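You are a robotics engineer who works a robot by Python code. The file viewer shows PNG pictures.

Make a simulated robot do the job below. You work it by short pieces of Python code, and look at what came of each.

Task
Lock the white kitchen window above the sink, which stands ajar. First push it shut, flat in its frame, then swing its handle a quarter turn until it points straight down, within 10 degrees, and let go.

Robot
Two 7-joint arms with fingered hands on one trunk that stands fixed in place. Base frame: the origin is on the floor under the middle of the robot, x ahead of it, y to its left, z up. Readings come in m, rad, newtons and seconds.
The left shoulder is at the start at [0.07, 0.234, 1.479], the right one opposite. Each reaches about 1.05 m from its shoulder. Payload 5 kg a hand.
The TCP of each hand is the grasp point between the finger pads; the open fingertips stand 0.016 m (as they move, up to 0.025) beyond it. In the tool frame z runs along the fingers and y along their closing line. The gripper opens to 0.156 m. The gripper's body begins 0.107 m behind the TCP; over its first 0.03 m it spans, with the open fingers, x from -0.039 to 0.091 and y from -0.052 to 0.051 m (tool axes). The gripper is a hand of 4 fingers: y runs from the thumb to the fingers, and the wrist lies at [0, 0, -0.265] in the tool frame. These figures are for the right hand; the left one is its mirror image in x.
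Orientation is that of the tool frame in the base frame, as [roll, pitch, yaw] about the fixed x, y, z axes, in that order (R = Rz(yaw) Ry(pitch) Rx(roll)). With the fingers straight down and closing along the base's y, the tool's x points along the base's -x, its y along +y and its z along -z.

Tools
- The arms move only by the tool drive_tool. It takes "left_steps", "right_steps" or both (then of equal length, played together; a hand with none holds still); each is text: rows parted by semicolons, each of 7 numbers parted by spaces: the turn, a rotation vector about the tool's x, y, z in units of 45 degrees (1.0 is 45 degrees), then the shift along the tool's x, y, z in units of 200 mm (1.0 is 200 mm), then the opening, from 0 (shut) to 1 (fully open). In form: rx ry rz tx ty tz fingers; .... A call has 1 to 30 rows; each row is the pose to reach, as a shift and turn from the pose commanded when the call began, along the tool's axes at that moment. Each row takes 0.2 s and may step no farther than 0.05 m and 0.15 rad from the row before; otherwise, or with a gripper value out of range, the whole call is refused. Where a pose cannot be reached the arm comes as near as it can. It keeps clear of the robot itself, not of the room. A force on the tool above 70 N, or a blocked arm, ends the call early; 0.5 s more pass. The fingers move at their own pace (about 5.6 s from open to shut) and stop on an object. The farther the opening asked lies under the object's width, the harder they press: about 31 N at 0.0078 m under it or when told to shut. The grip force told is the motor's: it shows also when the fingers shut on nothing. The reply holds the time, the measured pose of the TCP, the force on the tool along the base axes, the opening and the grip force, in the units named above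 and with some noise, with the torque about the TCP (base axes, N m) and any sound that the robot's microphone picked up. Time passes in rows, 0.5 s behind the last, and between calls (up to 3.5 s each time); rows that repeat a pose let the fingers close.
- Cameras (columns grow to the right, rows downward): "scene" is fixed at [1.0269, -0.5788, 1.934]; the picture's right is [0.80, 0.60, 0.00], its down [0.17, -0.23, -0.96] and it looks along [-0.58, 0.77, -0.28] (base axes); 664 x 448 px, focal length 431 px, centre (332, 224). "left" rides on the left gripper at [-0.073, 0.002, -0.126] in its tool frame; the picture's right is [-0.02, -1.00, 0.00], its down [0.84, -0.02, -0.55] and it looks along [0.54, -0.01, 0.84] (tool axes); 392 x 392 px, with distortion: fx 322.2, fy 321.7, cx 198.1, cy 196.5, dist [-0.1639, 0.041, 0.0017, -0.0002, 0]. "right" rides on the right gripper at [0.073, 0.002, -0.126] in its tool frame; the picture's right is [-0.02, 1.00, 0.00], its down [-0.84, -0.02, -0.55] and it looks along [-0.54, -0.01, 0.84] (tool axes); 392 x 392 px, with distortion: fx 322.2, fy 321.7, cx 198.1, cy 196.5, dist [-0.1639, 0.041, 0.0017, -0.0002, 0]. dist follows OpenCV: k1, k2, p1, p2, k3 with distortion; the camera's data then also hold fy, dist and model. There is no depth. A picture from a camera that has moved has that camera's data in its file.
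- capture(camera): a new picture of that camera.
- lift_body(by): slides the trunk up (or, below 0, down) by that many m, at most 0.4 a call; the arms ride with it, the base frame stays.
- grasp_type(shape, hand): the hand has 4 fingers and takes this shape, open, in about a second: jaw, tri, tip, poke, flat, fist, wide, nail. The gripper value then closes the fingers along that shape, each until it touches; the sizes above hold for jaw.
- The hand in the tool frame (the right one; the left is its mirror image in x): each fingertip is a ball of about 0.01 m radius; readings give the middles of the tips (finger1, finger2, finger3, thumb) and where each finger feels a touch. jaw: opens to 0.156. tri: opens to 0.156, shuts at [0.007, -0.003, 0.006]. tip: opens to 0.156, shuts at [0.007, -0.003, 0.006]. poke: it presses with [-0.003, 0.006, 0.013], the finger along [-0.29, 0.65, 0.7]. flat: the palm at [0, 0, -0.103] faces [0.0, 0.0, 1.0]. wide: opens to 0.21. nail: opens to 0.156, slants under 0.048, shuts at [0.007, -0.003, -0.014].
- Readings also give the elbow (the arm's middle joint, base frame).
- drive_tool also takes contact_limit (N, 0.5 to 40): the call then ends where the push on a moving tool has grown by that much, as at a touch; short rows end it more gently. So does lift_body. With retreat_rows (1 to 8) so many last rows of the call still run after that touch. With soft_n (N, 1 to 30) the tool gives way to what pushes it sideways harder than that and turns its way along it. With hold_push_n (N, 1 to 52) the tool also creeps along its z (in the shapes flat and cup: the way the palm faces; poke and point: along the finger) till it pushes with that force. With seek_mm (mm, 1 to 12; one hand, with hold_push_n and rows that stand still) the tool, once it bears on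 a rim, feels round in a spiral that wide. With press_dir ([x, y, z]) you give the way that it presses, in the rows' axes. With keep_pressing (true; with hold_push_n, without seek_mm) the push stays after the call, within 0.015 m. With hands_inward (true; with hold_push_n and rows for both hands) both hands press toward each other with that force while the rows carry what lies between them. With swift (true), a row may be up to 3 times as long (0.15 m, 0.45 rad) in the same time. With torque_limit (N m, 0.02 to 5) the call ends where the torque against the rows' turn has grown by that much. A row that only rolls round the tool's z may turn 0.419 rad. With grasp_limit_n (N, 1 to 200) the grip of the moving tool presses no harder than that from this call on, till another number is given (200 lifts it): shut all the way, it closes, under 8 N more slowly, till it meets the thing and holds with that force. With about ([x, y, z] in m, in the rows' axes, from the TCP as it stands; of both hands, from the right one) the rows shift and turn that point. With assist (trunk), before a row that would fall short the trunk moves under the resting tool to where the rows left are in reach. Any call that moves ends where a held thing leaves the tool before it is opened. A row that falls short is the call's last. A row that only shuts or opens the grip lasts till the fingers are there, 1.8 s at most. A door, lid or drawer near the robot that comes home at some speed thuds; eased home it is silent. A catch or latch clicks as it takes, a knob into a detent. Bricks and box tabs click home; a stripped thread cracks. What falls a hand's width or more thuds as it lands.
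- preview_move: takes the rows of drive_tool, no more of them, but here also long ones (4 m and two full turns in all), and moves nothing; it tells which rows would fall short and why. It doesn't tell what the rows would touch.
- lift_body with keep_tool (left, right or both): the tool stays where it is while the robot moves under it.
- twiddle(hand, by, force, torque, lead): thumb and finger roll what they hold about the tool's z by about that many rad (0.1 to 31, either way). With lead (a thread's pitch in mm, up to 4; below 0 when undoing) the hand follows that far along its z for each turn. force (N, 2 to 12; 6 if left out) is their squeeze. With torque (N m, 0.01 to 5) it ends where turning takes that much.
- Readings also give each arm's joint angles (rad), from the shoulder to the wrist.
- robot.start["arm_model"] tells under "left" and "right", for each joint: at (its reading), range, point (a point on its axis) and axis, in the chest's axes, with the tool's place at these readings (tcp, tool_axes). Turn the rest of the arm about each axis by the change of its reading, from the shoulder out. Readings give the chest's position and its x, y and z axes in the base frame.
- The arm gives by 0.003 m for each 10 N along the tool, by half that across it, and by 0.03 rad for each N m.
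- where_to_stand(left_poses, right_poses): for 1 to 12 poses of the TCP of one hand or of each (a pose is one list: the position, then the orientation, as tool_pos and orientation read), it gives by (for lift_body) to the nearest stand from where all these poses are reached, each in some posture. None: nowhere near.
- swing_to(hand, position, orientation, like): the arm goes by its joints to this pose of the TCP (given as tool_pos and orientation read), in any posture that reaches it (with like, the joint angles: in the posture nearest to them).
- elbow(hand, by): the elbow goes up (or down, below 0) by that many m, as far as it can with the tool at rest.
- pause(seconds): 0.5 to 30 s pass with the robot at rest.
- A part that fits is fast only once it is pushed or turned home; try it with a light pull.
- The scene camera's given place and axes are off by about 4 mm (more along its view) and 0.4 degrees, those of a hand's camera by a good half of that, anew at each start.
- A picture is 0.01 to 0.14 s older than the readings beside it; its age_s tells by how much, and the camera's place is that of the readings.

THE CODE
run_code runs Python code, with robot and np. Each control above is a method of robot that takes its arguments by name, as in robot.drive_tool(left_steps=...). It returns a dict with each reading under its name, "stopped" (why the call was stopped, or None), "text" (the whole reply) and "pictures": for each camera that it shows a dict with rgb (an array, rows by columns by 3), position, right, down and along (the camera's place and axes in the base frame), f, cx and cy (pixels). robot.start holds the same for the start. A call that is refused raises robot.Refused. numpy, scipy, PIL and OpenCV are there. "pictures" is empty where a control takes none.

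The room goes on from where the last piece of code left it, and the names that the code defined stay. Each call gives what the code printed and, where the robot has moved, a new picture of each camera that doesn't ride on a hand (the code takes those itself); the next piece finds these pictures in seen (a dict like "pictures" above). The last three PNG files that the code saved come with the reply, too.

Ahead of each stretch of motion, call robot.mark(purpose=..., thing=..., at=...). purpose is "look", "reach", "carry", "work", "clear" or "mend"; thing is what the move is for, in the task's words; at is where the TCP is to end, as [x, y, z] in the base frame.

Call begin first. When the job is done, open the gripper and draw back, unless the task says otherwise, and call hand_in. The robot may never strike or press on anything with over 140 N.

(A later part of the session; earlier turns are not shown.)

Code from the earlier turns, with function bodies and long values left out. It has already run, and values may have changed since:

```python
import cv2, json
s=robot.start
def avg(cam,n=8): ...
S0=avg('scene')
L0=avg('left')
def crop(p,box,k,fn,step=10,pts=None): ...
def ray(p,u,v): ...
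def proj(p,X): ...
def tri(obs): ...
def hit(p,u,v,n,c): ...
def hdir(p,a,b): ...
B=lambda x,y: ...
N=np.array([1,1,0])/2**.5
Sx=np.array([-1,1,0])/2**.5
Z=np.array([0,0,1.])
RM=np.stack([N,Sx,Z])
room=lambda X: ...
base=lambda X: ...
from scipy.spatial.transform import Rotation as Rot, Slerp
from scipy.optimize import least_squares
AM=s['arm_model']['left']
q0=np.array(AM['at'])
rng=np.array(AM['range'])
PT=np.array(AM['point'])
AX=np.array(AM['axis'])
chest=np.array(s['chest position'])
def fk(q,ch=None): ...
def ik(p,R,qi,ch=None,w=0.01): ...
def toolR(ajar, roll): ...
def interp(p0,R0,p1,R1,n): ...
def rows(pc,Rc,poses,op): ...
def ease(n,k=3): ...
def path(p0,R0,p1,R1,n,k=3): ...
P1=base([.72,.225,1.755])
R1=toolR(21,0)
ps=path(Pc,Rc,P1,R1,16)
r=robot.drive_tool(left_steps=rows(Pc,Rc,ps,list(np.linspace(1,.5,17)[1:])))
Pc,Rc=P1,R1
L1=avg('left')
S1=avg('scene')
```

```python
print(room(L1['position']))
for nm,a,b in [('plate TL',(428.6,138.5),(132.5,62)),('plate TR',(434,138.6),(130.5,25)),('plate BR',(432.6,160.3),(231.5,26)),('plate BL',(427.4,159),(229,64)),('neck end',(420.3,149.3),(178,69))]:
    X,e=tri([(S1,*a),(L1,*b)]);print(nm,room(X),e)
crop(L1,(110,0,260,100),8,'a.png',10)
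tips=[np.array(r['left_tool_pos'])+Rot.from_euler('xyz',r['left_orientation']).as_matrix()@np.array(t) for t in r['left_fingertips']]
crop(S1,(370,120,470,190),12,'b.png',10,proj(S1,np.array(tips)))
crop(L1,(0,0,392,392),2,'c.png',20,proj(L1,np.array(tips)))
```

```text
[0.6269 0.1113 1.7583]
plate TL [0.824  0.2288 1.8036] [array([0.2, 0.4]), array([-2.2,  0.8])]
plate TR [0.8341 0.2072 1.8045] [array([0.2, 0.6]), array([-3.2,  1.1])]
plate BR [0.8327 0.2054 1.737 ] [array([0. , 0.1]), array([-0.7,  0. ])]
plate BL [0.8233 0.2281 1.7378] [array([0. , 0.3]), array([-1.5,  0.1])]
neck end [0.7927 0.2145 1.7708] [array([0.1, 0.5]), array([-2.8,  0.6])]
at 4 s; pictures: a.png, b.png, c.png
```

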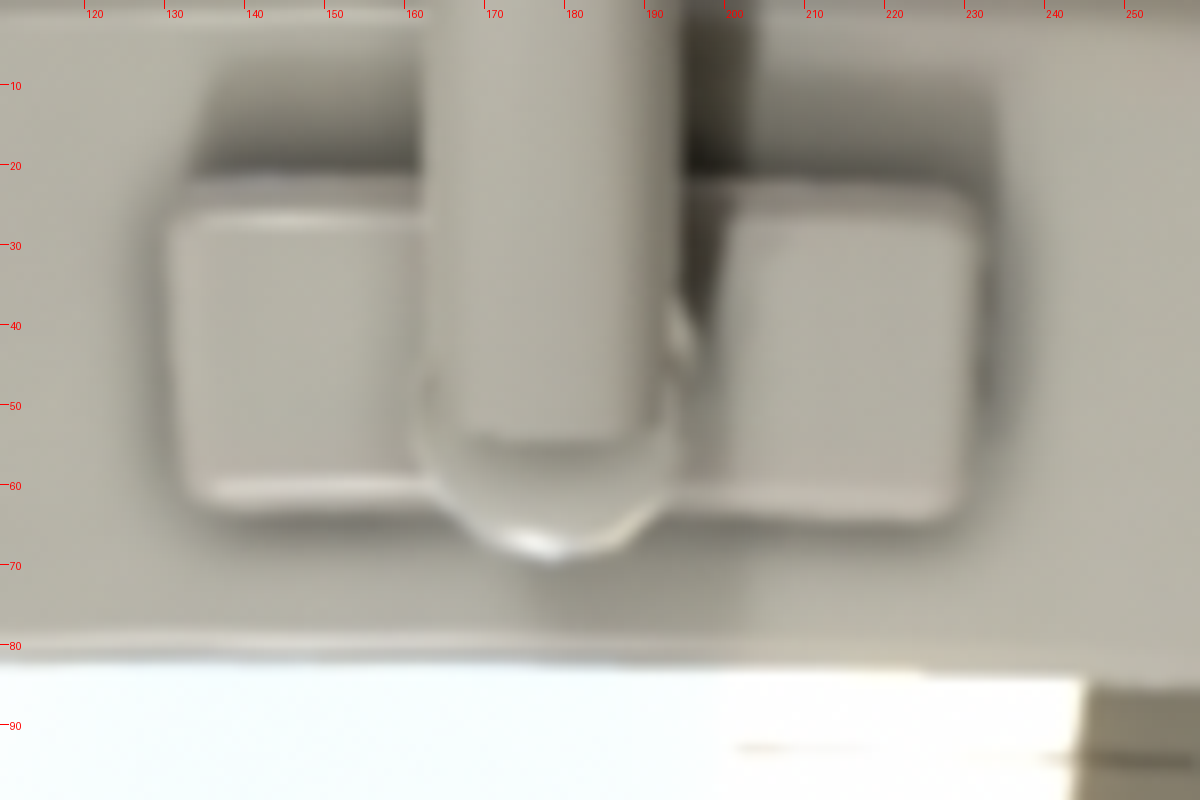

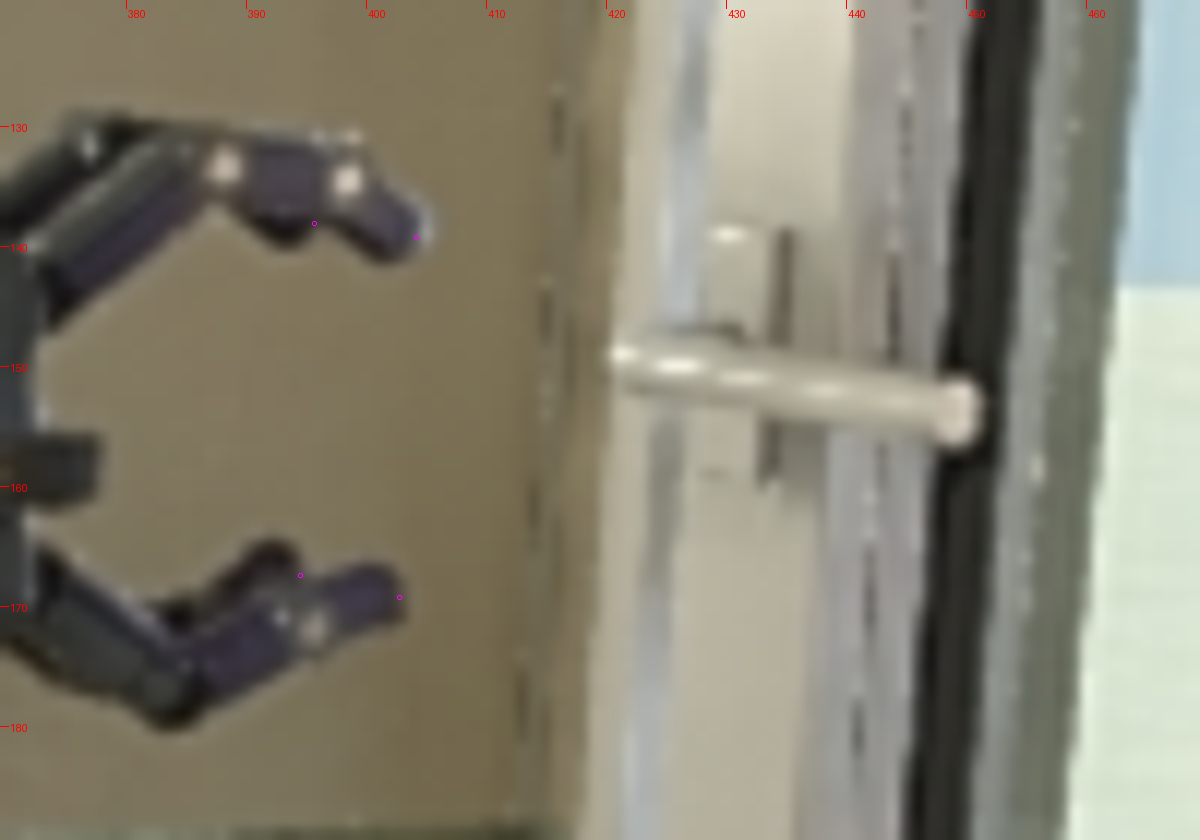

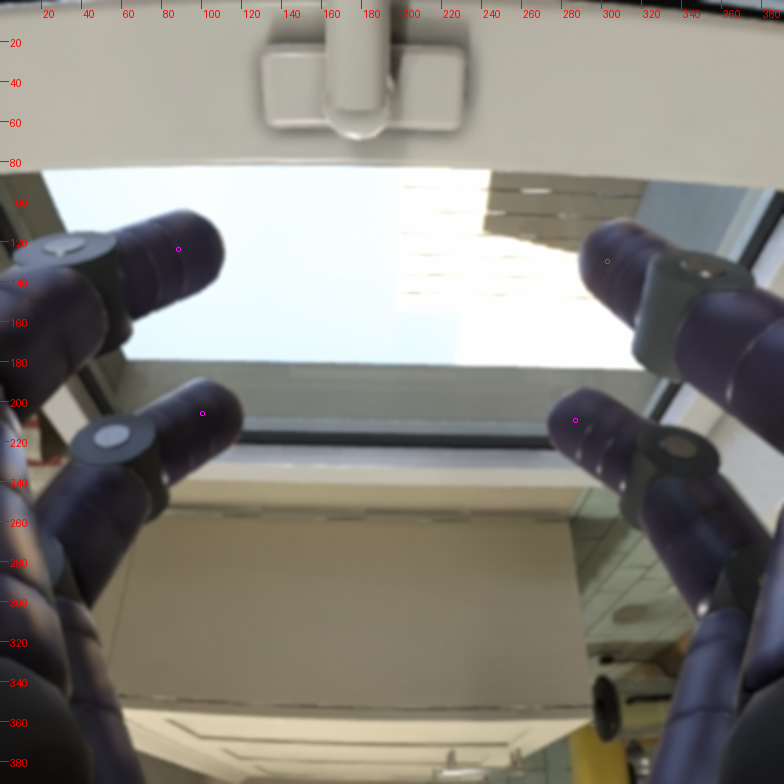

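```python
def fix(p):
    p=dict(p);p['cx']=332-2.3;p['cy']=224-.4;return p
S=fix(S1)
XX={}
for nm,a,b in [('plate TL',(428.6,138.5),(132.5,62)),('plate TR',(434,138.6),(130.5,27)),('plate BR',(432.6,160.3),(231.5,28)),('plate BL',(427.4,159),(229,64)),('neck end',(420.3,149.3),(178,69))]:
    X,e=tri([(S,*a),(L1,*b)]);print(nm,room(X),e);XX[nm]=X
print('sink',tri([(S,330.5,324),(L0,121.5,150)]))
# subpixel edge fits
g=S['rgb'].astype(float).mean(2)
from scipy.ndimage import map_coordinates, gaussian_filter1d
def edge(p,a,b,w=2.5,n=40,mode='grad',sign=0):
    g=p['rgb'].astype(float).mean(2);a=np.array(a,float);b=np.array(b,float);d=(b-a)/np.linalg.norm(b-a);nn=np.array([-d[1],d[0]])
    ts=np.linspace(-w,w,101);P=[]
    for t in np.linspace(0,1,n):
        c=a+(b-a)*t;Q=c+ts[:,None]*nn;v=map_coordinates(g,[Q[:,1],Q[:,0]],order=3)
        if mode=='grad':
            gr=np.gradient(v);gr=np.abs(gr) if sign==0 else gr*sign;k=np.argmax(gr)
        else:k=np.argmin(v)
        P.append(Q[k])
    P=np.array(P,np.float32);vx,vy,x,y=cv2.fitLine(P,cv2.DIST_HUBER,0,.01,.01).ravel()
    c=np.array([x,y]);v=np.array([vx,vy]);res=(P-c)@np.array([-vy,vx])
    return c+v*((a-c)@v),c+v*((b-c)@v),res.std()
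e1=edge(S,(446,239.8),(511,267),mode='min');print(e1,hdir(S,e1[0],e1[1]))
e2=edge(S,(463,47),(543,36.7),mode='min');print(e2,hdir(S,e2[0],e2[1]))
e3=edge(S,(437,26.5),(512,12),sign=1);print(e3,hdir(S,e3[0],e3[1]))
def vp(p,ea,eb):
    d=np.cross(np.cross(ray(p,*ea[0]),ray(p,*ea[1])),np.cross(ray(p,*eb[0]),ray(p,*eb[1])));d/=np.linalg.norm(d);return d,np.degrees(np.arctan2(d[1],d[0]))
print(vp(S,e1,e2),vp(S,e1,e3))
print('counter',hdir(S,B(92,345),B(268,1285)),hdir(S,B(450,190),B(1295,1280)),hdir(S,B(540,122),B(1125,700)))
for z in [0.9,0.92]:
    print([room(hit(S,*B(*q),[0,0,1],z)) for q in [(92,345),(268,1285),(450,190),(1295,1280)]])
crop(L1,(0,160,392,392),3,'a.png',20)
crop(S,(330,20,450,240),6,'b.png',10)
```

```text
plate TL [0.8327 0.2332 1.8037] [array([-0. , -0.1]), array([ 0.4, -0.2])]
plate TR [0.8431 0.2121 1.8046] [array([0., 0.]), array([-0.3,  0.1])]
plate BR [0.843  0.2115 1.7353] [array([ 0. , -0.1]), array([ 0.2, -0. ])]
plate BL [0.8336 0.2342 1.736 ] [array([0. , 0.1]), array([-0.5,  0. ])]
neck end [0.8022 0.22   1.7701] [array([0. , 0.1]), array([-0.5,  0.1])]
sink (array([-0.0442,  0.8506,  0.9205]), [array([0.9, 0.3]), array([0.8, 1.5])])
(array([445.7813, 240.3205]), array([510.7406, 267.6174]), np.float32(0.09640892)) (array([-0.897 ,  0.4421,  0.    ]), np.float64(153.7621774209342))
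(array([463.0275,  47.217 ]), array([543.0476,  37.0758]), np.float32(0.106715545)) (array([ 0.9201, -0.3917,  0.    ]), np.float64(-23.061575306029354))
(array([436.9835,  26.4147]), array([511.9823,  11.9087]), np.float32(0.21472578)) (array([ 0.9193, -0.3936,  0.    ]), np.float64(-23.17662953999676))
(array([ 0.9023, -0.431 , -0.0059]), np.float64(-25.531024323268245)) (array([ 0.9039, -0.4276, -0.0077]), np.float64(-25.3145667033954))
counter (array([-0.7066,  0.7076,  0.    ]), np.float64(134.96221366102083)) (array([-0.7058,  0.7084,  0.    ]), np.float64(134.8954952060618)) (array([-0.7046,  0.7096,  0.    ]), np.float64(134.7957605558559))
[array([0.4768, 1.5559, 0.9   ]), array([ 0.4758, -0.0679,  0.9   ]), array([1.1094, 2.1844, 0.9   ]), array([ 1.1052, -0.1513,  0.9   ])]
[array([0.4737, 1.5039, 0.92  ]), array([ 0.4727, -0.0885,  0.92  ]), array([1.0941, 2.1202, 0.92  ]), array([ 1.0899, -0.1704,  0.92  ])]
at 4 s; pictures: a.png, b.png
```

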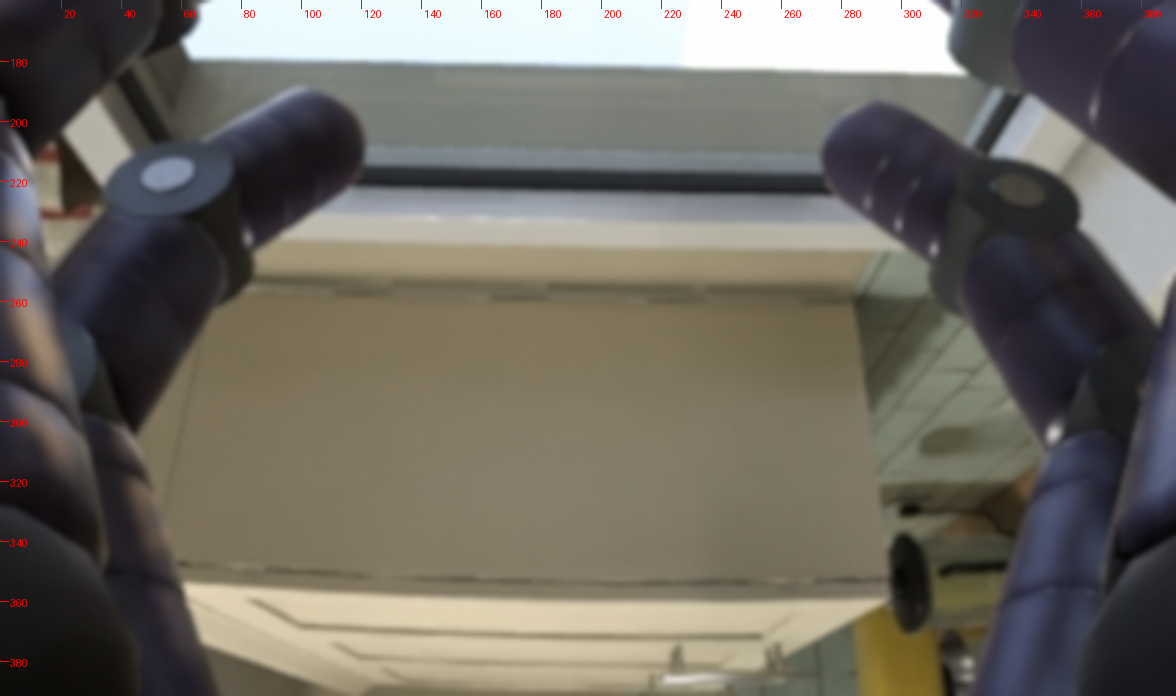

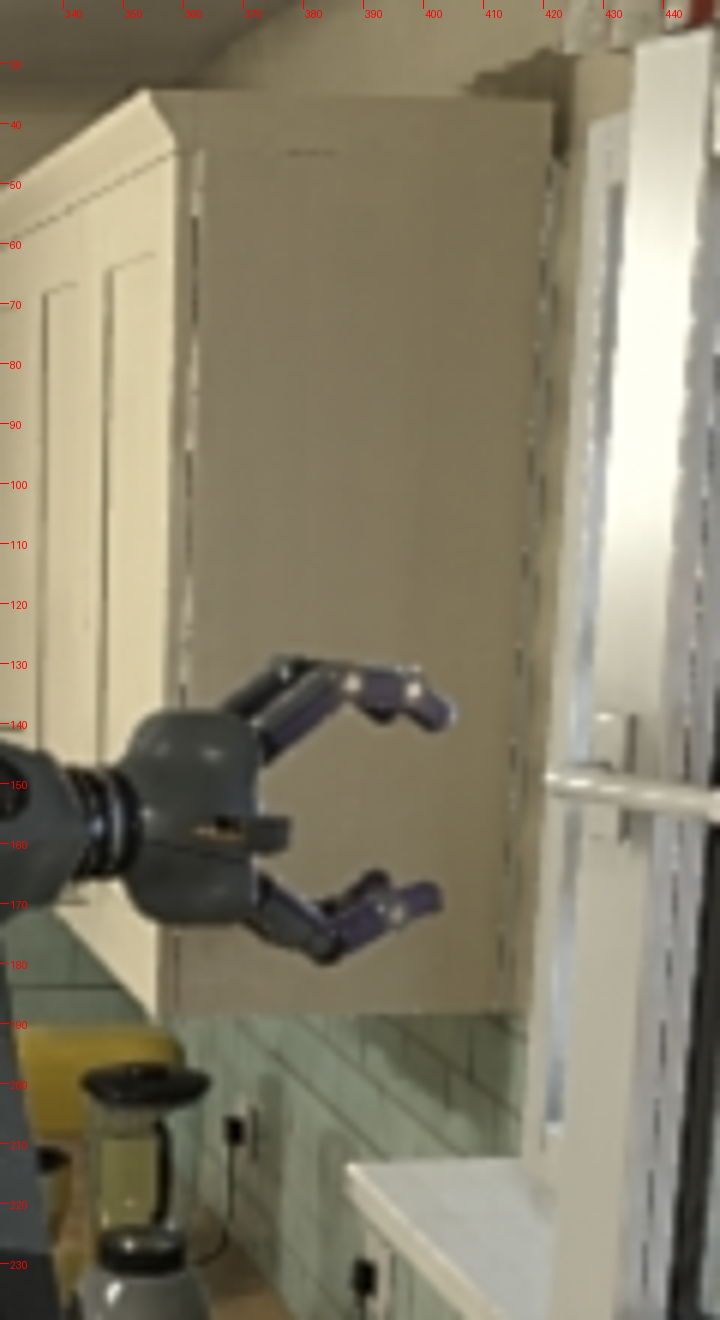

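```python
def vline(pa,a,pb,b):
    da=ray(pa,*a)[:2];db=ray(pb,*b)[:2]
    t=np.linalg.solve(np.stack([da,-db],1),pb['position'][:2]-pa['position'][:2]);return room(np.r_[pa['position'][:2]+t[0]*da,0])[:2]
print('frame left edge',vline(S,(420.3,150),L1,(200,241)),vline(S,(416.5,212),L1,(200,241)),vline(S,(427.5,40),L1,(200,241)))
print('cab/wall',vline(S,(415,188),L1,(200,258.5)))
print('cab front',vline(S,(356,188),L1,(200,359)))
print('sash edge',vline(S,(428.3,135),L1,(180,81)),vline(S,(420.3,252),L1,(180,81)),vline(S,(435,27),L1,(180,81)))
print('sash inner edge',vline(S,(440,135),L1,(180,0)))
a=np.radians(20);ns=base([np.cos(a),np.sin(a),0]);ss=base([-np.sin(a),np.cos(a),0])
face=ns@base([*vline(S,(428.3,135),L1,(180,81)),0])
print('face',face,'plate',[ns@XX[k] for k in XX],[ss@XX[k] for k in XX])
for nm,q in [('sash BL',(420.3,252.7)),('sash TL',(435,27)),('sash Bfar',(509,295.5)),('sash/frame top cross',(513,11.5)),('sash top far',(548,5))]:
    print(nm,room(hit(S,*q,ns,face)))
for w in [1.06,1.08,1.1]:
  print(w,[room(hit(S,*q,N,w)).round(3) for q in [(416.3,212.3),(427.5,40),(473,244.5),(467,240.5),(515,11)]])
for off in [0.035,0.04,0.045]:
    X=hit(S,449,153.8,ns,face-off);print('tip',room(X),ss@X)
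    for q in [(178,54.5),(162.5,5),(194.5,5),(178.5,0)]:
        X=hit(L1,*q,ns,face-off);print('  ',q,room(X),ss@X)
```

```text
frame left edge [1.037  0.8755] [1.0347 0.8713] [1.0471 0.8943]
cab/wall [1.1259 1.1742]
cab front [0.7779 1.1374]
sash edge [0.8384 0.2528] [0.8356 0.2509] [0.8377 0.2523]
sash inner edge [0.8569 0.1985]
face 0.8743044961655301 plate [np.float64(0.8622594298756298), np.float64(0.8648033945998188), np.float64(0.8644969610922302), np.float64(0.8634047918192234), np.float64(0.8290203477838053)] [np.float64(-0.06564944277963788), np.float64(-0.08903856308127768), np.float64(-0.08957343101311496), np.float64(-0.06505710542900643), np.float64(-0.06766007493825084)]
sash BL [0.8375 0.2554 1.3986]
sash TL [0.8381 0.2535 2.1407]
sash Bfar [ 0.9698 -0.1082  1.3967]
sash/frame top cross [ 0.9376 -0.0197  2.1398]
sash top far [ 0.9712 -0.1121  2.1386]
1.06 [array([1.06 , 0.945, 1.358]), array([1.06 , 0.93 , 2.186]), array([1.06 , 0.305, 1.402]), array([1.06 , 0.356, 1.401]), array([1.06 , 0.189, 2.18 ])]
1.08 [array([1.08 , 1.001, 1.343]), array([1.08 , 0.986, 2.192]), array([1.08 , 0.343, 1.388]), array([1.08 , 0.396, 1.387]), array([1.08 , 0.225, 2.186])]
1.1 [array([1.1  , 1.057, 1.327]), array([1.1  , 1.041, 2.199]), array([1.1  , 0.382, 1.373]), array([1.1  , 0.436, 1.372]), array([1.1  , 0.26 , 2.193])]
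tip [0.8534 0.1093 1.7688] -0.1891687536055168
   (178, 54.5) [0.8143 0.2168 1.7704] -0.07474642030817873
   (162.5, 5) [0.8243 0.1893 1.7796] -0.10402889469613523
   (194.5, 5) [0.8244 0.1891 1.7606] -0.10428451036972147
   (178.5, 0) [0.8253 0.1866 1.7701] -0.10694116689018938
tip [0.8505 0.1026 1.7697] -0.19447116296608677
   (178, 54.5) [0.8098 0.2143 1.7701] -0.07557344755552217
   (162.5, 5) [0.8196 0.1875 1.7791] -0.10416570520875444
   (194.5, 5) [0.8197 0.1872 1.7605] -0.10441529576939329
   (178.5, 0) [0.8206 0.1848 1.7698] -0.10700933228157418
tip [0.8476 0.0959 1.7706] -0.19977357232665638
   (178, 54.5) [0.8054 0.2118 1.7698] -0.07640047480286574
   (162.5, 5) [0.815  0.1856 1.7786] -0.10430251572137365
   (194.5, 5) [0.815  0.1854 1.7605] -0.10454608116906511
   (178.5, 0) [0.8159 0.183  1.7695] -0.10707749767295882
at 4 s; pictures: none, as the robot has not moved
```

```python
def meas(r): return np.array(r['left_tool_pos']),Rot.from_euler('xyz',r['left_orientation']).as_matrix()
def show(r):
    p,R=meas(r)
    print('stopped',r['stopped'],'t',r['time']);print('room pos',room(p),'ajar',np.degrees(np.arctan2(*room(R[:,2])[1::-1])).round(2),'x axis',room(R[:,0]),'z axis',room(R[:,2]))
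    print('F room',room(r['left_force']).round(1),'T room',room(r['left_torque']).round(2))
    print('\n'.join(l for l in r['text'].split('\n') if not l.startswith(('right_','chest axes','trunk','time'))))
Pc,Rc=meas(r);Rc=R1
G=ns*(face-0.040-0.006)+ss*(-0.0773-0.068)+Z*1.770;RG=toolR(20,0)
C=G-ns*0.05
rv=Rot.from_matrix(Rc.T@RG).as_rotvec()
ps=[((1-t)**2*Pc+2*t*(1-t)*C+t*t*G,Rc@Rot.from_rotvec(rv*t).as_matrix()) for t in ease(9,2)]
robot.mark(purpose='reach',thing='window handle',at=G.tolist())
r=robot.drive_tool(left_steps=rows(Pc,Rc,ps,list(np.linspace(.5,.27,10)[1:])))
show(r);Pc,Rc=G,RG;print(room(G))
L2=avg('left');S2=fix(avg('scene'))
crop(L2,(0,0,392,392),3,'a.png',20)
crop(S2,(390,120,480,190),12,'b.png',10)
```

```text
stopped None t 6.0
room pos [0.8279 0.1474 1.7693] ajar 20.16 x axis [-0.3446  0.9388  0.002 ] z axis [ 0.9387  0.3446 -0.0042]
F room [-0.9  0.4  0. ] T room [-0.01  0.    0.02]
left_tool_pos: [0.4812, 0.6896, 1.7693]
left_orientation: [1.575, -0.002, 2.708]
left_force: [-0.9, -0.4, 0.0]
left_torque: [-0.01, -0.01, 0.02]
left_opening: 0.0409
left_grip_force: 0.2
left_shape: jaw
left_fingertips: [[-0.0222, 0.03, 0.0067], [0.0213, 0.0305, 0.0074], [0.0222, -0.0307, 0.0061], [-0.0227, -0.0305, 0.0064]]
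left_joint angles: [1.326, -0.152, 0.714, 2.161, 2.32, 1.121, 2.505]
left_elbow: [0.4178, 0.2013, 1.4181]
left joints allow a turn about the tool's z of: [6.109, -0.698]
chest position: [-0.0001, -0.0006, 1.4788]
[0.828  0.1468 1.77  ]
at 6 s; pictures: scene, a.png, b.png
```

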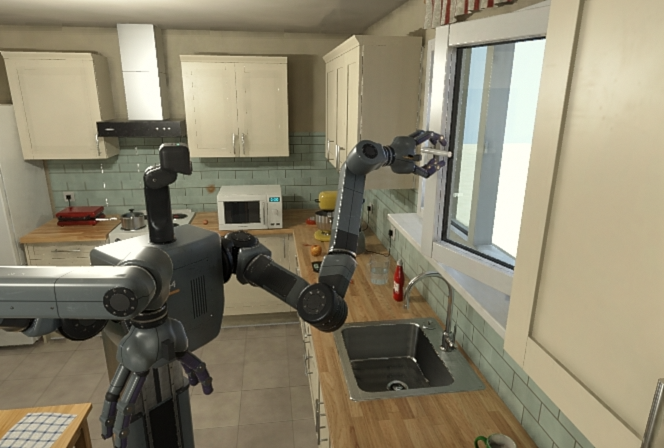

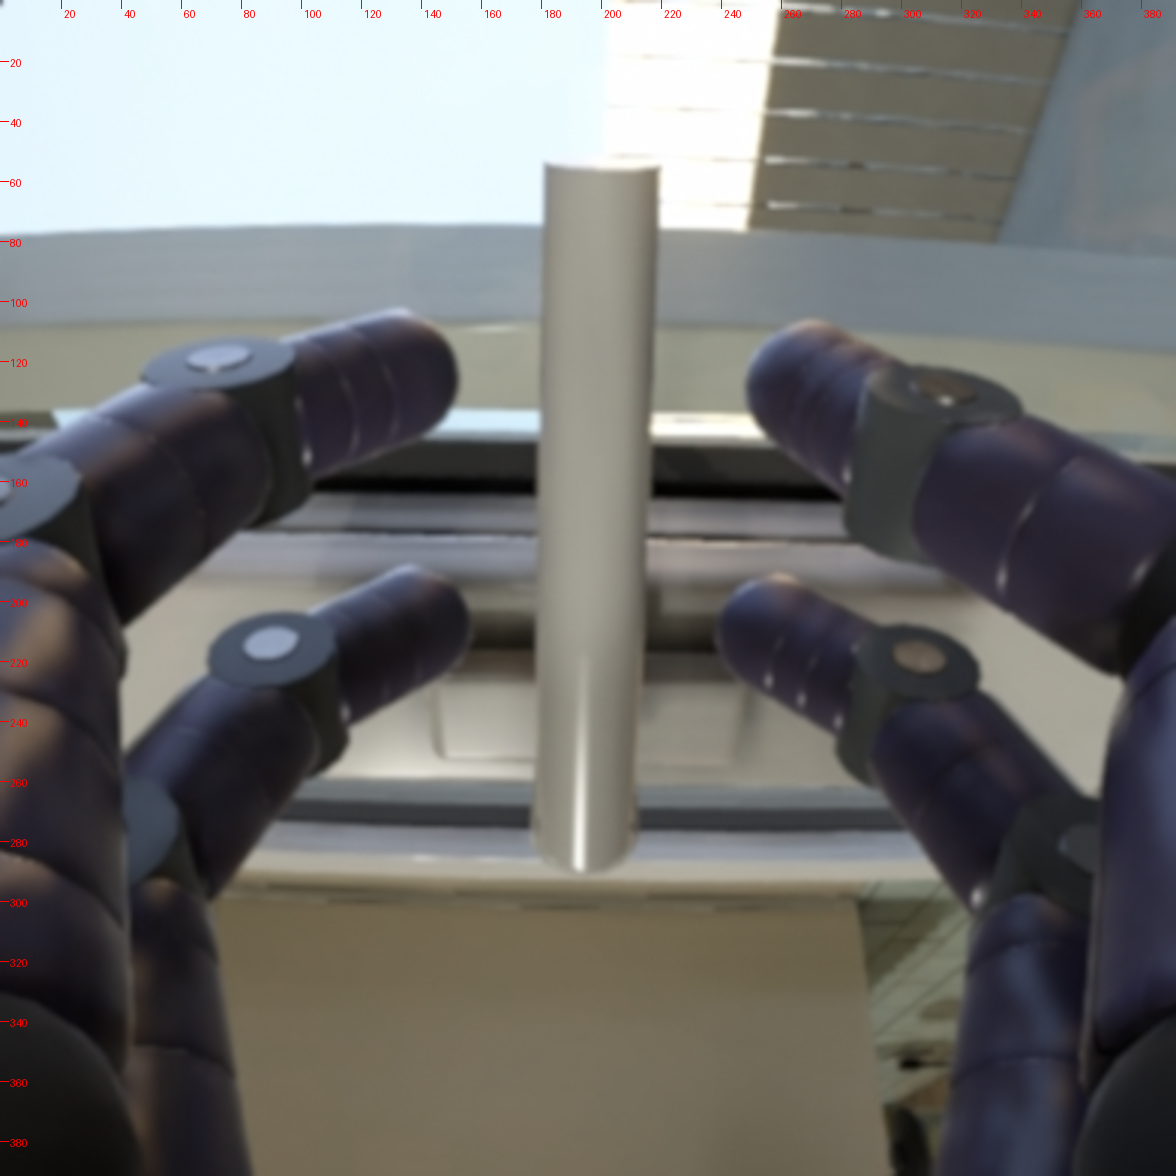

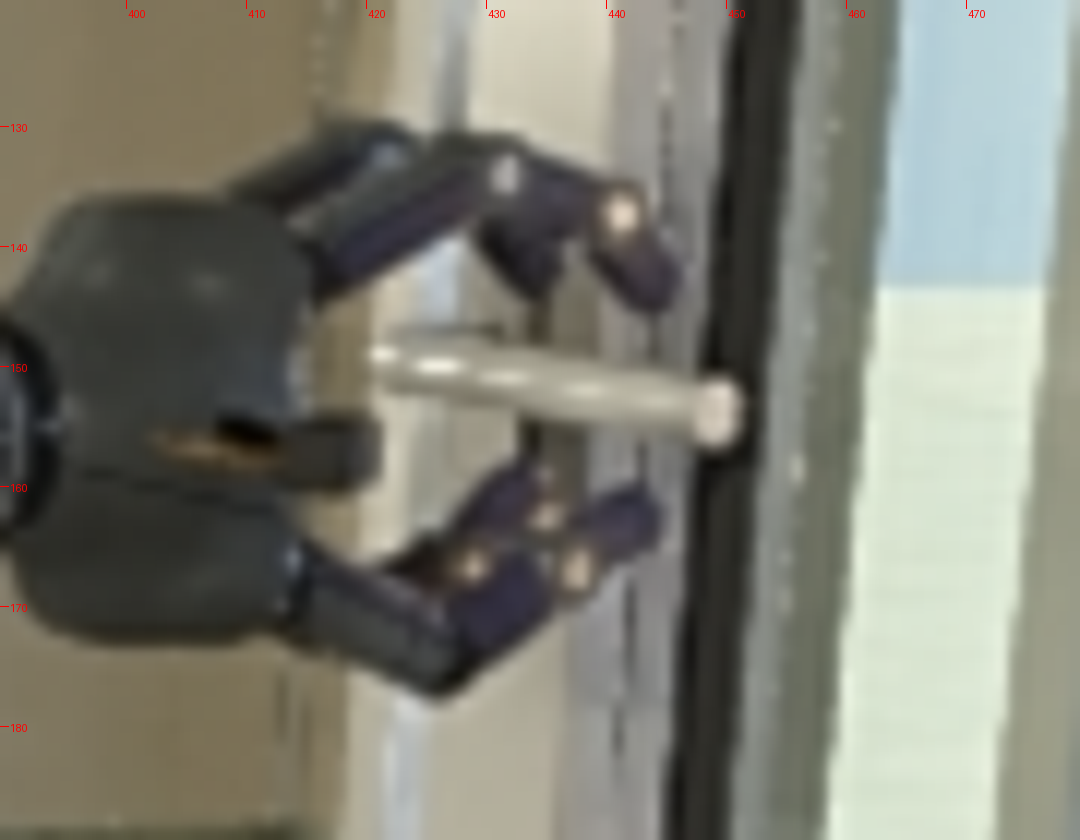

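```python
sc=lambda X:np.array([ns@X,ss@X,X[2]])
for nm,obs in [('neck end',[(L1,178,69),(L2,193,290.5)]),('plate TL',[(L1,133,62.5),(L2,146,251.5)]),('plate BL',[(L1,229,64),(L2,244,254.5)]),('tip',[(S2,449,153.8),(L2,200,53.5)])]:
    X,e=tri(obs);print(nm,sc(X),e)
print('sash edge',vline(L1,(180,82),L2,(170,259.5)))
print('TCP',sc(meas(r)[0]))
for v in [70,100,130,160,200,240,265]:
    a=edge(L2,(181-(v-60)*.018,v-3),(181-(v-60)*.018,v+3),w=3,n=7);b=edge(L2,(219-(v-60)*.036,v-3),(219-(v-60)*.036,v+3),w=3,n=7)
    A=hit(L2,*(a[0]+a[1])/2,ns,face-.04);Bq=hit(L2,*(b[0]+b[1])/2,ns,face-.04);print(v,sc((A+Bq)/2),A[2]-Bq[2])
print('mullion front right edge',vline(L2,(170,107),S2,(473.2,243)),vline(L2,(170,107),S2,(492.5,50)))
print('mullion back right edge',vline(L2,(170,74.5),S2,(491,243)),vline(L2,(170,74.5),S2,(514.3,44)))
print('mullion front left edge',vline(L2,(170,135.5),S2,(467,240)),vline(L2,(170,135.5),S2,(486.5,48)))
print('frame left',vline(L2,(230,293),S2,(420.3,150)))
```

```text
neck end [ 0.828  -0.0679  1.7701] [array([-0.6,  0. ]), array([ 0.6, -0.1])]
plate TL [ 0.8639 -0.0649  1.8035] [array([ 0.6, -0. ]), array([-0.6,  0. ])]
plate BL [ 0.8622 -0.0653  1.7359] [array([-0.1, -0. ]), array([ 0.2, -0. ])]
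tip [ 0.8311 -0.1978  1.7701] [array([0., 0.]), array([-0.4,  0. ])]
sash edge [0.8373 0.2529]
TCP [ 0.8284 -0.1447  1.7693]
70 [ 0.8343 -0.1909  1.7698] 0.01543002886958722
100 [ 0.8343 -0.1785  1.7698] 0.015944925972814383
130 [ 0.8343 -0.165   1.7699] 0.016499286604606755
160 [ 0.8343 -0.1503  1.7698] 0.01763146218276801
200 [ 0.8343 -0.1279  1.7694] 0.017032265811005143
240 [ 0.8343 -0.1018  1.7698] 0.017626330576334004
265 [ 0.8343 -0.0827  1.7697] 0.019324395488422574
mullion front right edge [1.0447 0.2746] [1.0453 0.2751]
mullion back right edge [1.1137 0.2732] [1.1194 0.2767]
mullion front left edge [1.0404 0.3166] [1.0486 0.3241]
frame left [0.9252 0.5632]
at 6 s; pictures: none, as the robot has not moved
```

```python
robot.mark(purpose='reach',thing='window handle',at=G.tolist())
r=robot.drive_tool(left_steps='0 0 0 0 0 0 0')
show(r)
L3=avg('left',4);S3=fix(avg('scene',4))
crop(L3,(0,0,392,392),3,'a.png',20)
crop(S3,(390,120,480,190),12,'b.png',10)
```

```text
stopped None t 7.9
room pos [0.828  0.1471 1.7696] ajar 19.99 x axis [-0.3418  0.9398  0.001 ] z axis [ 0.9398  0.3418 -0.0012]
F room [0.2 0.5 2.2] T room [ 0.01 -0.01 -0.08]
left_tool_pos: [0.4814, 0.6895, 1.7696]
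left_orientation: [1.572, -0.001, 2.705]
left_force: [-0.2, 0.5, 2.2]
left_mean force: [0.14, 0.24, 0.74]
left_torque: [0.01, 0.0, -0.08]
left_opening: 0.0108
left_grip_force: 30.9
left_shape: jaw
left_fingertips: [[-0.022, 0.0131, 0.0059], [0.0219, 0.0136, 0.0063], [0.0216, -0.013, 0.0047], [-0.0219, -0.013, 0.0048]]
left_touch: [[-0.0214, 0.0092, 0.0036], [0.0214, 0.0085, 0.003], [0.0216, -0.0068, 0.0027], [-0.0216, -0.0073, 0.0028]]
left_joint angles: [1.325, -0.152, 0.714, 2.161, 2.325, 1.121, 2.501]
left_elbow: [0.4164, 0.2022, 1.4172]
left joints allow a turn about the tool's z of: [6.109, -0.698]
chest position: [-0.0002, -0.0007, 1.4788]
at 8 s; pictures: scene, a.png, b.png
```

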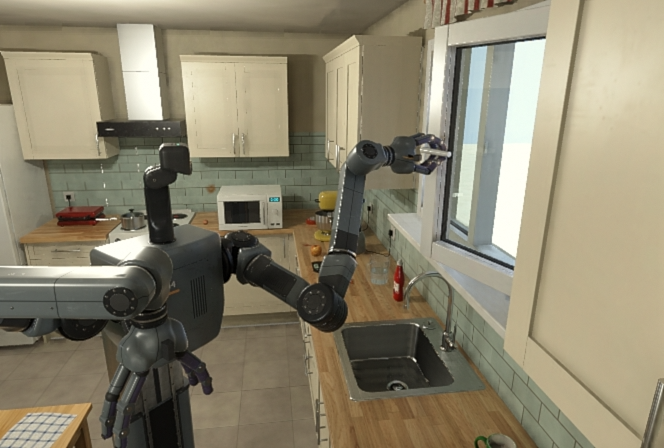

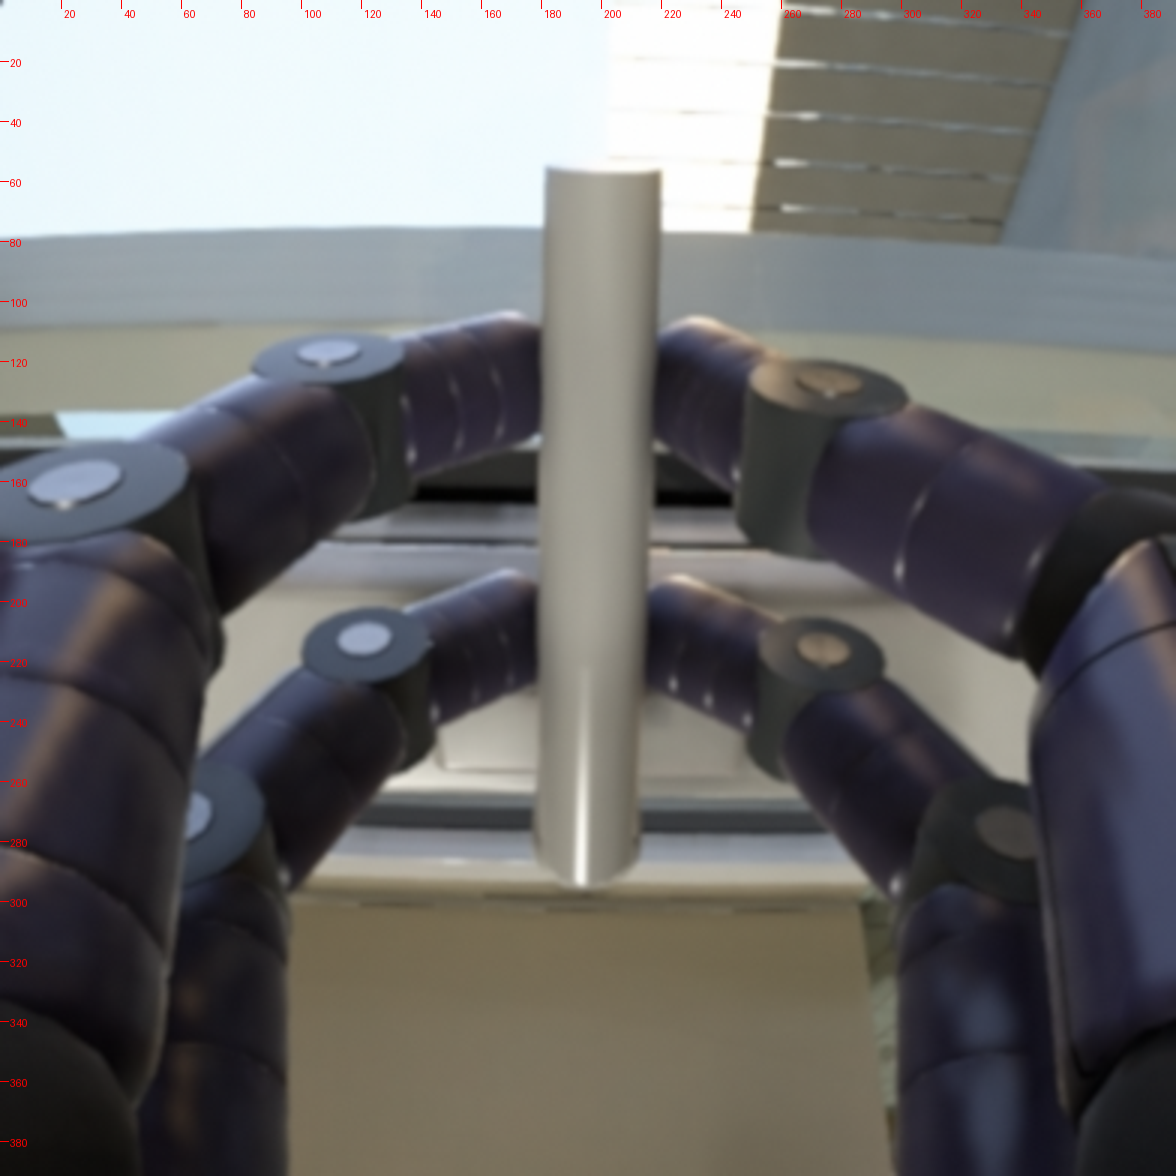

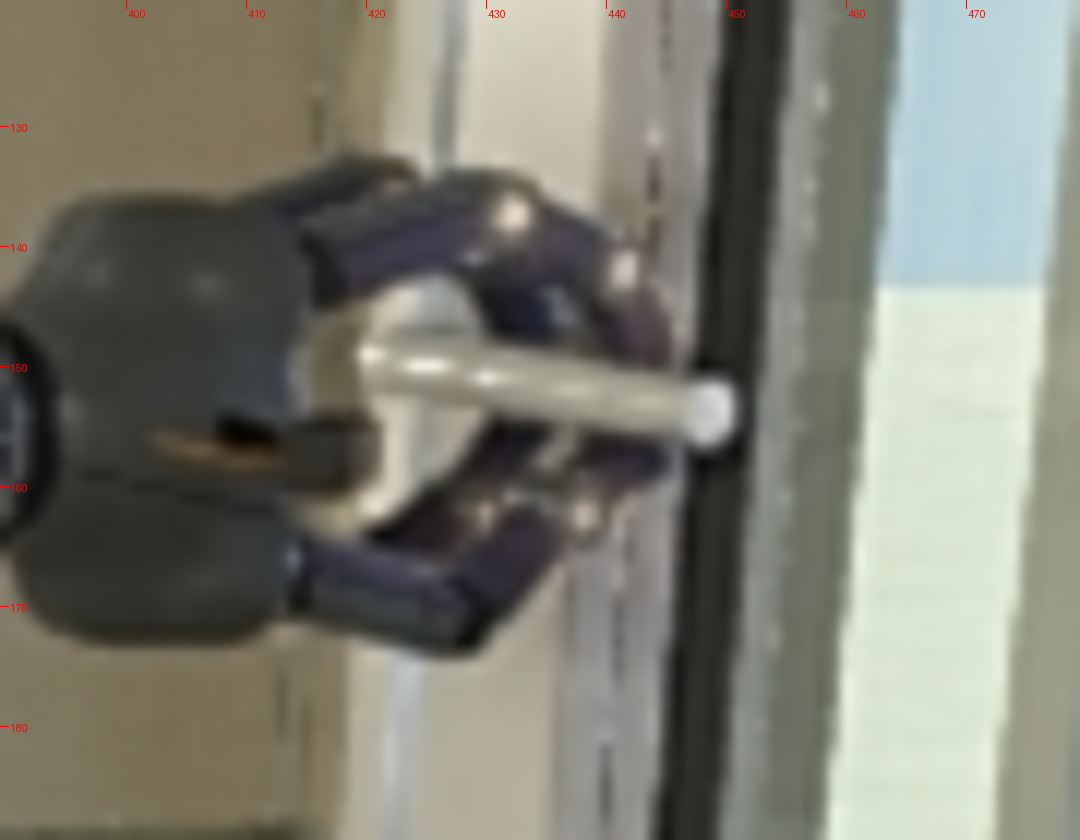

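```python
H=base([1.03,-0.27,0])
def arc(deg):
    Q=Rot.from_rotvec(-Z*np.radians(deg)).as_matrix();return H+Q@(G-H),Q@RG
print(room(arc(20)[0]))
robot.mark(purpose='work',thing='white kitchen window',at=arc(20)[0].tolist())
ps=[arc(14.5*t) for t in ease(10,2)]
r=robot.drive_tool(left_steps=rows(Pc,Rc,ps,0))
show(r);Pc,Rc=ps[-1];print(room(Pc))
L4=avg('left',4);S4=fix(avg('scene',6))
crop(L4,(0,0,392,392),3,'a.png',20)
crop(S4,(380,0,560,330),4,'b.png',20)
```

```text
[0.9828 0.1907 1.77  ]
stopped stopped in row 4 (left hand): the held thing left the tool; the commanded pose is now the measured one t 9.5
room pos [0.8603 0.1606 1.7686] ajar 15.46 x axis [-0.2665  0.9638  0.003 ] z axis [0.9638 0.2665 0.0008]
F room [ 0.4 -2.1 -0.2] T room [-0.01  0.    0.04]
left_tool_pos: [0.4948, 0.7219, 1.7686]
left_orientation: [1.57, -0.003, 2.626]
left_force: [1.7, -1.2, -0.2]
left_torque: [-0.01, -0.01, 0.04]
left_opening: 0.0094
left_grip_force: 2.9
left_shape: jaw
left_fingertips: [[-0.0219, 0.0061, 0.0042], [0.0233, 0.0064, 0.0044], [0.0217, -0.0074, 0.0014], [-0.0218, -0.0079, 0.0028]]
left_touch: [-, [0.0314, 0.0319, -0.0199], [0.0314, -0.0325, -0.0204], -]
left_joint angles: [1.374, -0.087, 0.805, 2.086, 2.475, 1.129, 2.416]
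left_elbow: [0.4182, 0.2261, 1.4299]
left joints allow a turn about the tool's z of: [5.934, -0.873]
chest position: [0.0006, -0.0013, 1.4789]
stopped in row 4 (left hand): the held thing left the tool; the commanded pose is now the measured one
[0.9388 0.184  1.77  ]
at 10 s; pictures: scene, a.png, b.png
```

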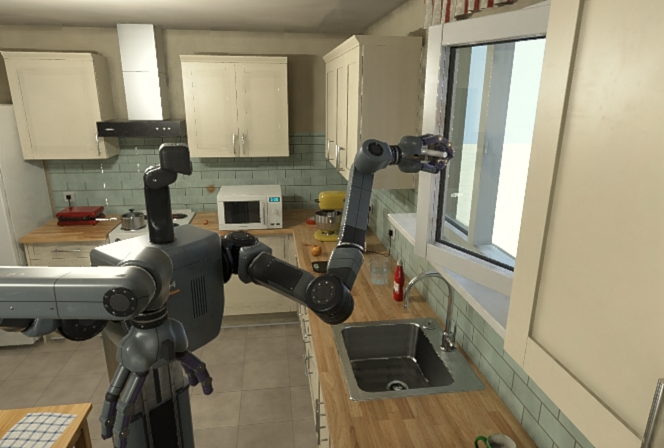

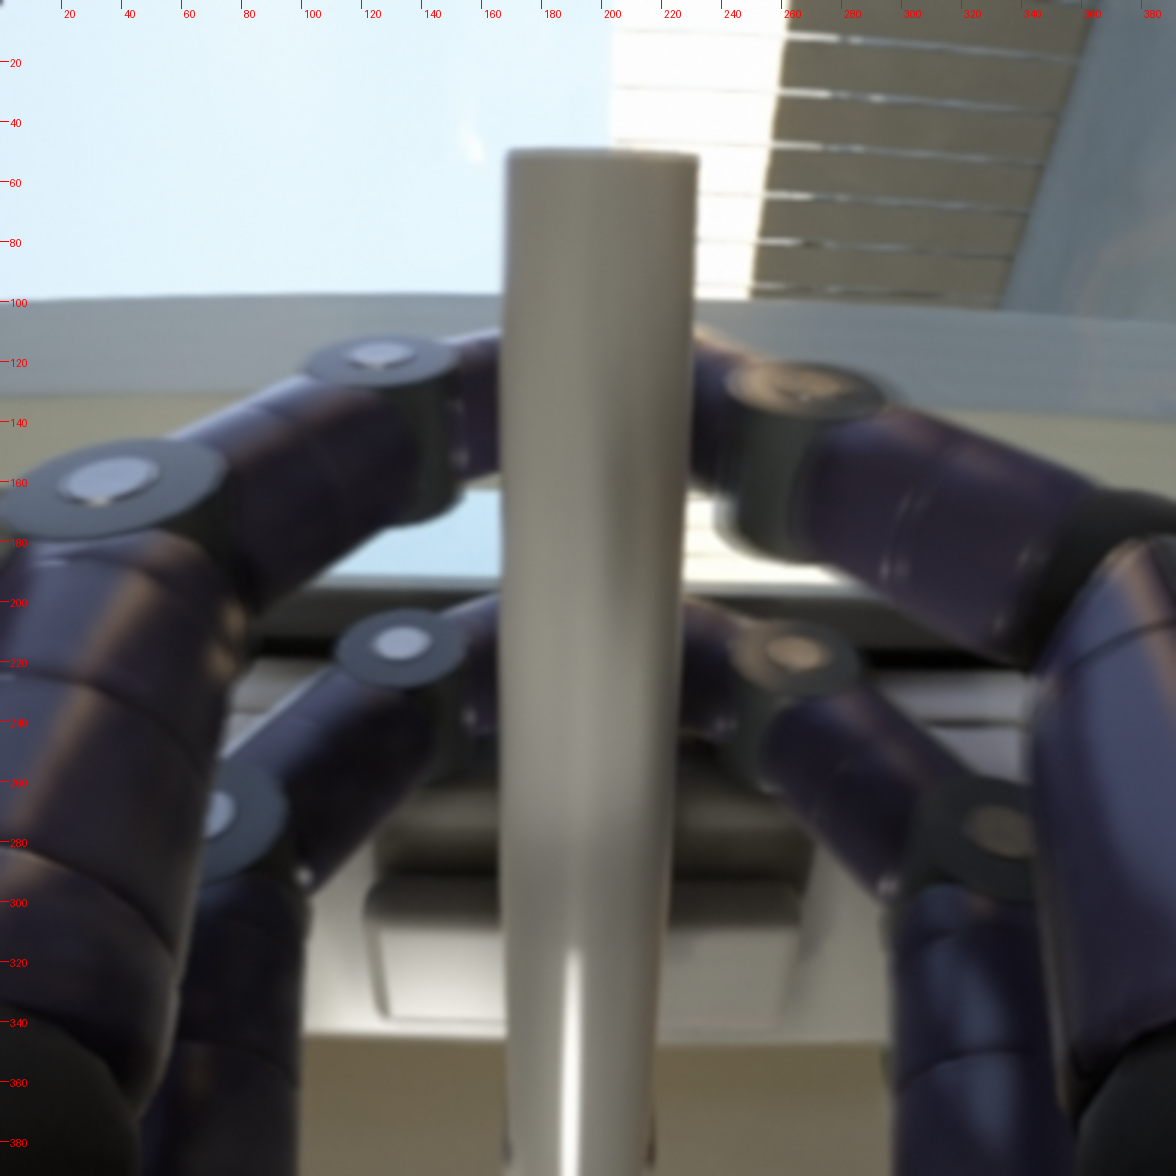

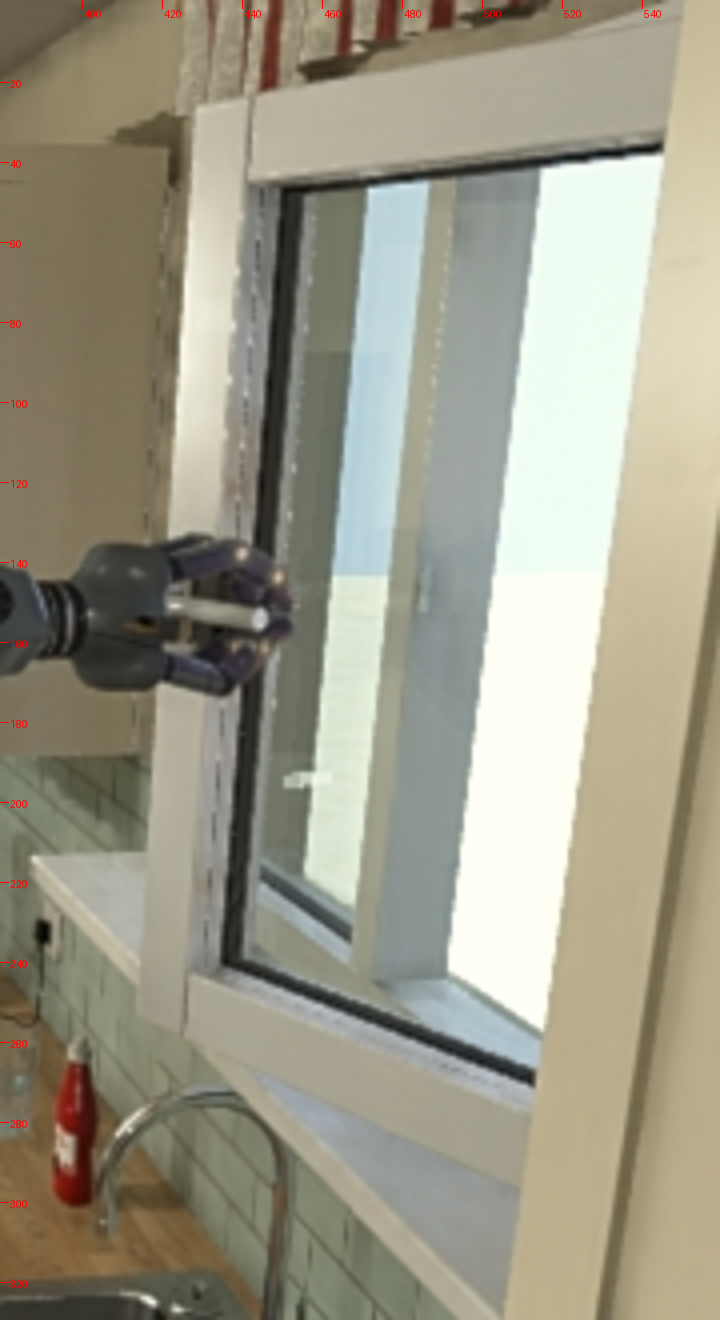

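```python
rr=robot.capture(camera='left');print(rr['text'])
L4=avg('left',4);S4=fix(avg('scene',6))
from scipy.optimize import brentq
def rotH(X,deg,Hh=None):
    Hh=H if Hh is None else Hh
    return Hh+Rot.from_rotvec(-Z*np.radians(deg)).apply(X-Hh)
def gasket(Sp,u0,u1):
    e=edge(Sp,(u0,70),(u1,120),mode='min',w=4);return (e[0]+e[1])/2,e[2]
print(gasket(S,456.5,453),gasket(S3,456,452),gasket(S4,451,447.5))
print(edge(S,(434.6,30),(434,37),w=2,sign=-1),edge(S4,(428,30),(427.4,37),w=2,sign=-1))
TL=hit(S,435,27,ns,face);TIP=hit(S,449,153.8,ns,0.831)
for d in [-1.5,-2,-2.5,-3]:
    print(d,proj(S4,rotH(TL,d)),proj(S4,rotH(TIP,d)),proj(L4,np.array([rotH(XX['plate TL'],d),rotH(XX['plate BL'],d),rotH(TIP,d)])).ravel())
crop(L4,(0,0,392,392),3,'a.png',20)
crop(S4,(390,120,480,190),12,'b.png',10)
```

```text
taken
(array([453.7416,  94.9159]), np.float32(0.101173304)) (array([452.9634,  94.9169]), np.float32(0.095795475)) (array([447.2482,  94.8431]), np.float32(0.116783634))
(array([435.6069,  30.1308]), array([434.7031,  37.0913]), np.float32(0.15401514)) (array([428.4449,  30.0714]), array([427.3354,  36.9896]), np.float32(0.13276915))
-1.5 [[431.3877  26.6081]] [[446.6041 154.0334]] [130.2607 321.3884 255.7893 322.3163 197.7047  55.8209]
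-2 [[430.1894  26.485 ]] [[445.812  154.1236]] [128.7289 328.1113 257.1228 329.0089 197.7555  54.8209]
-2.5 [[428.9964  26.3596]] [[445.0258 154.2151]] [127.1285 335.0745 258.5184 335.9378 197.8136  53.5949]
-3 [[427.8089  26.2319]] [[444.2455 154.308 ]] [125.4553 342.2934 259.98   343.1181 197.8802  52.1107]
at 13 s; pictures: a.png, b.png
```

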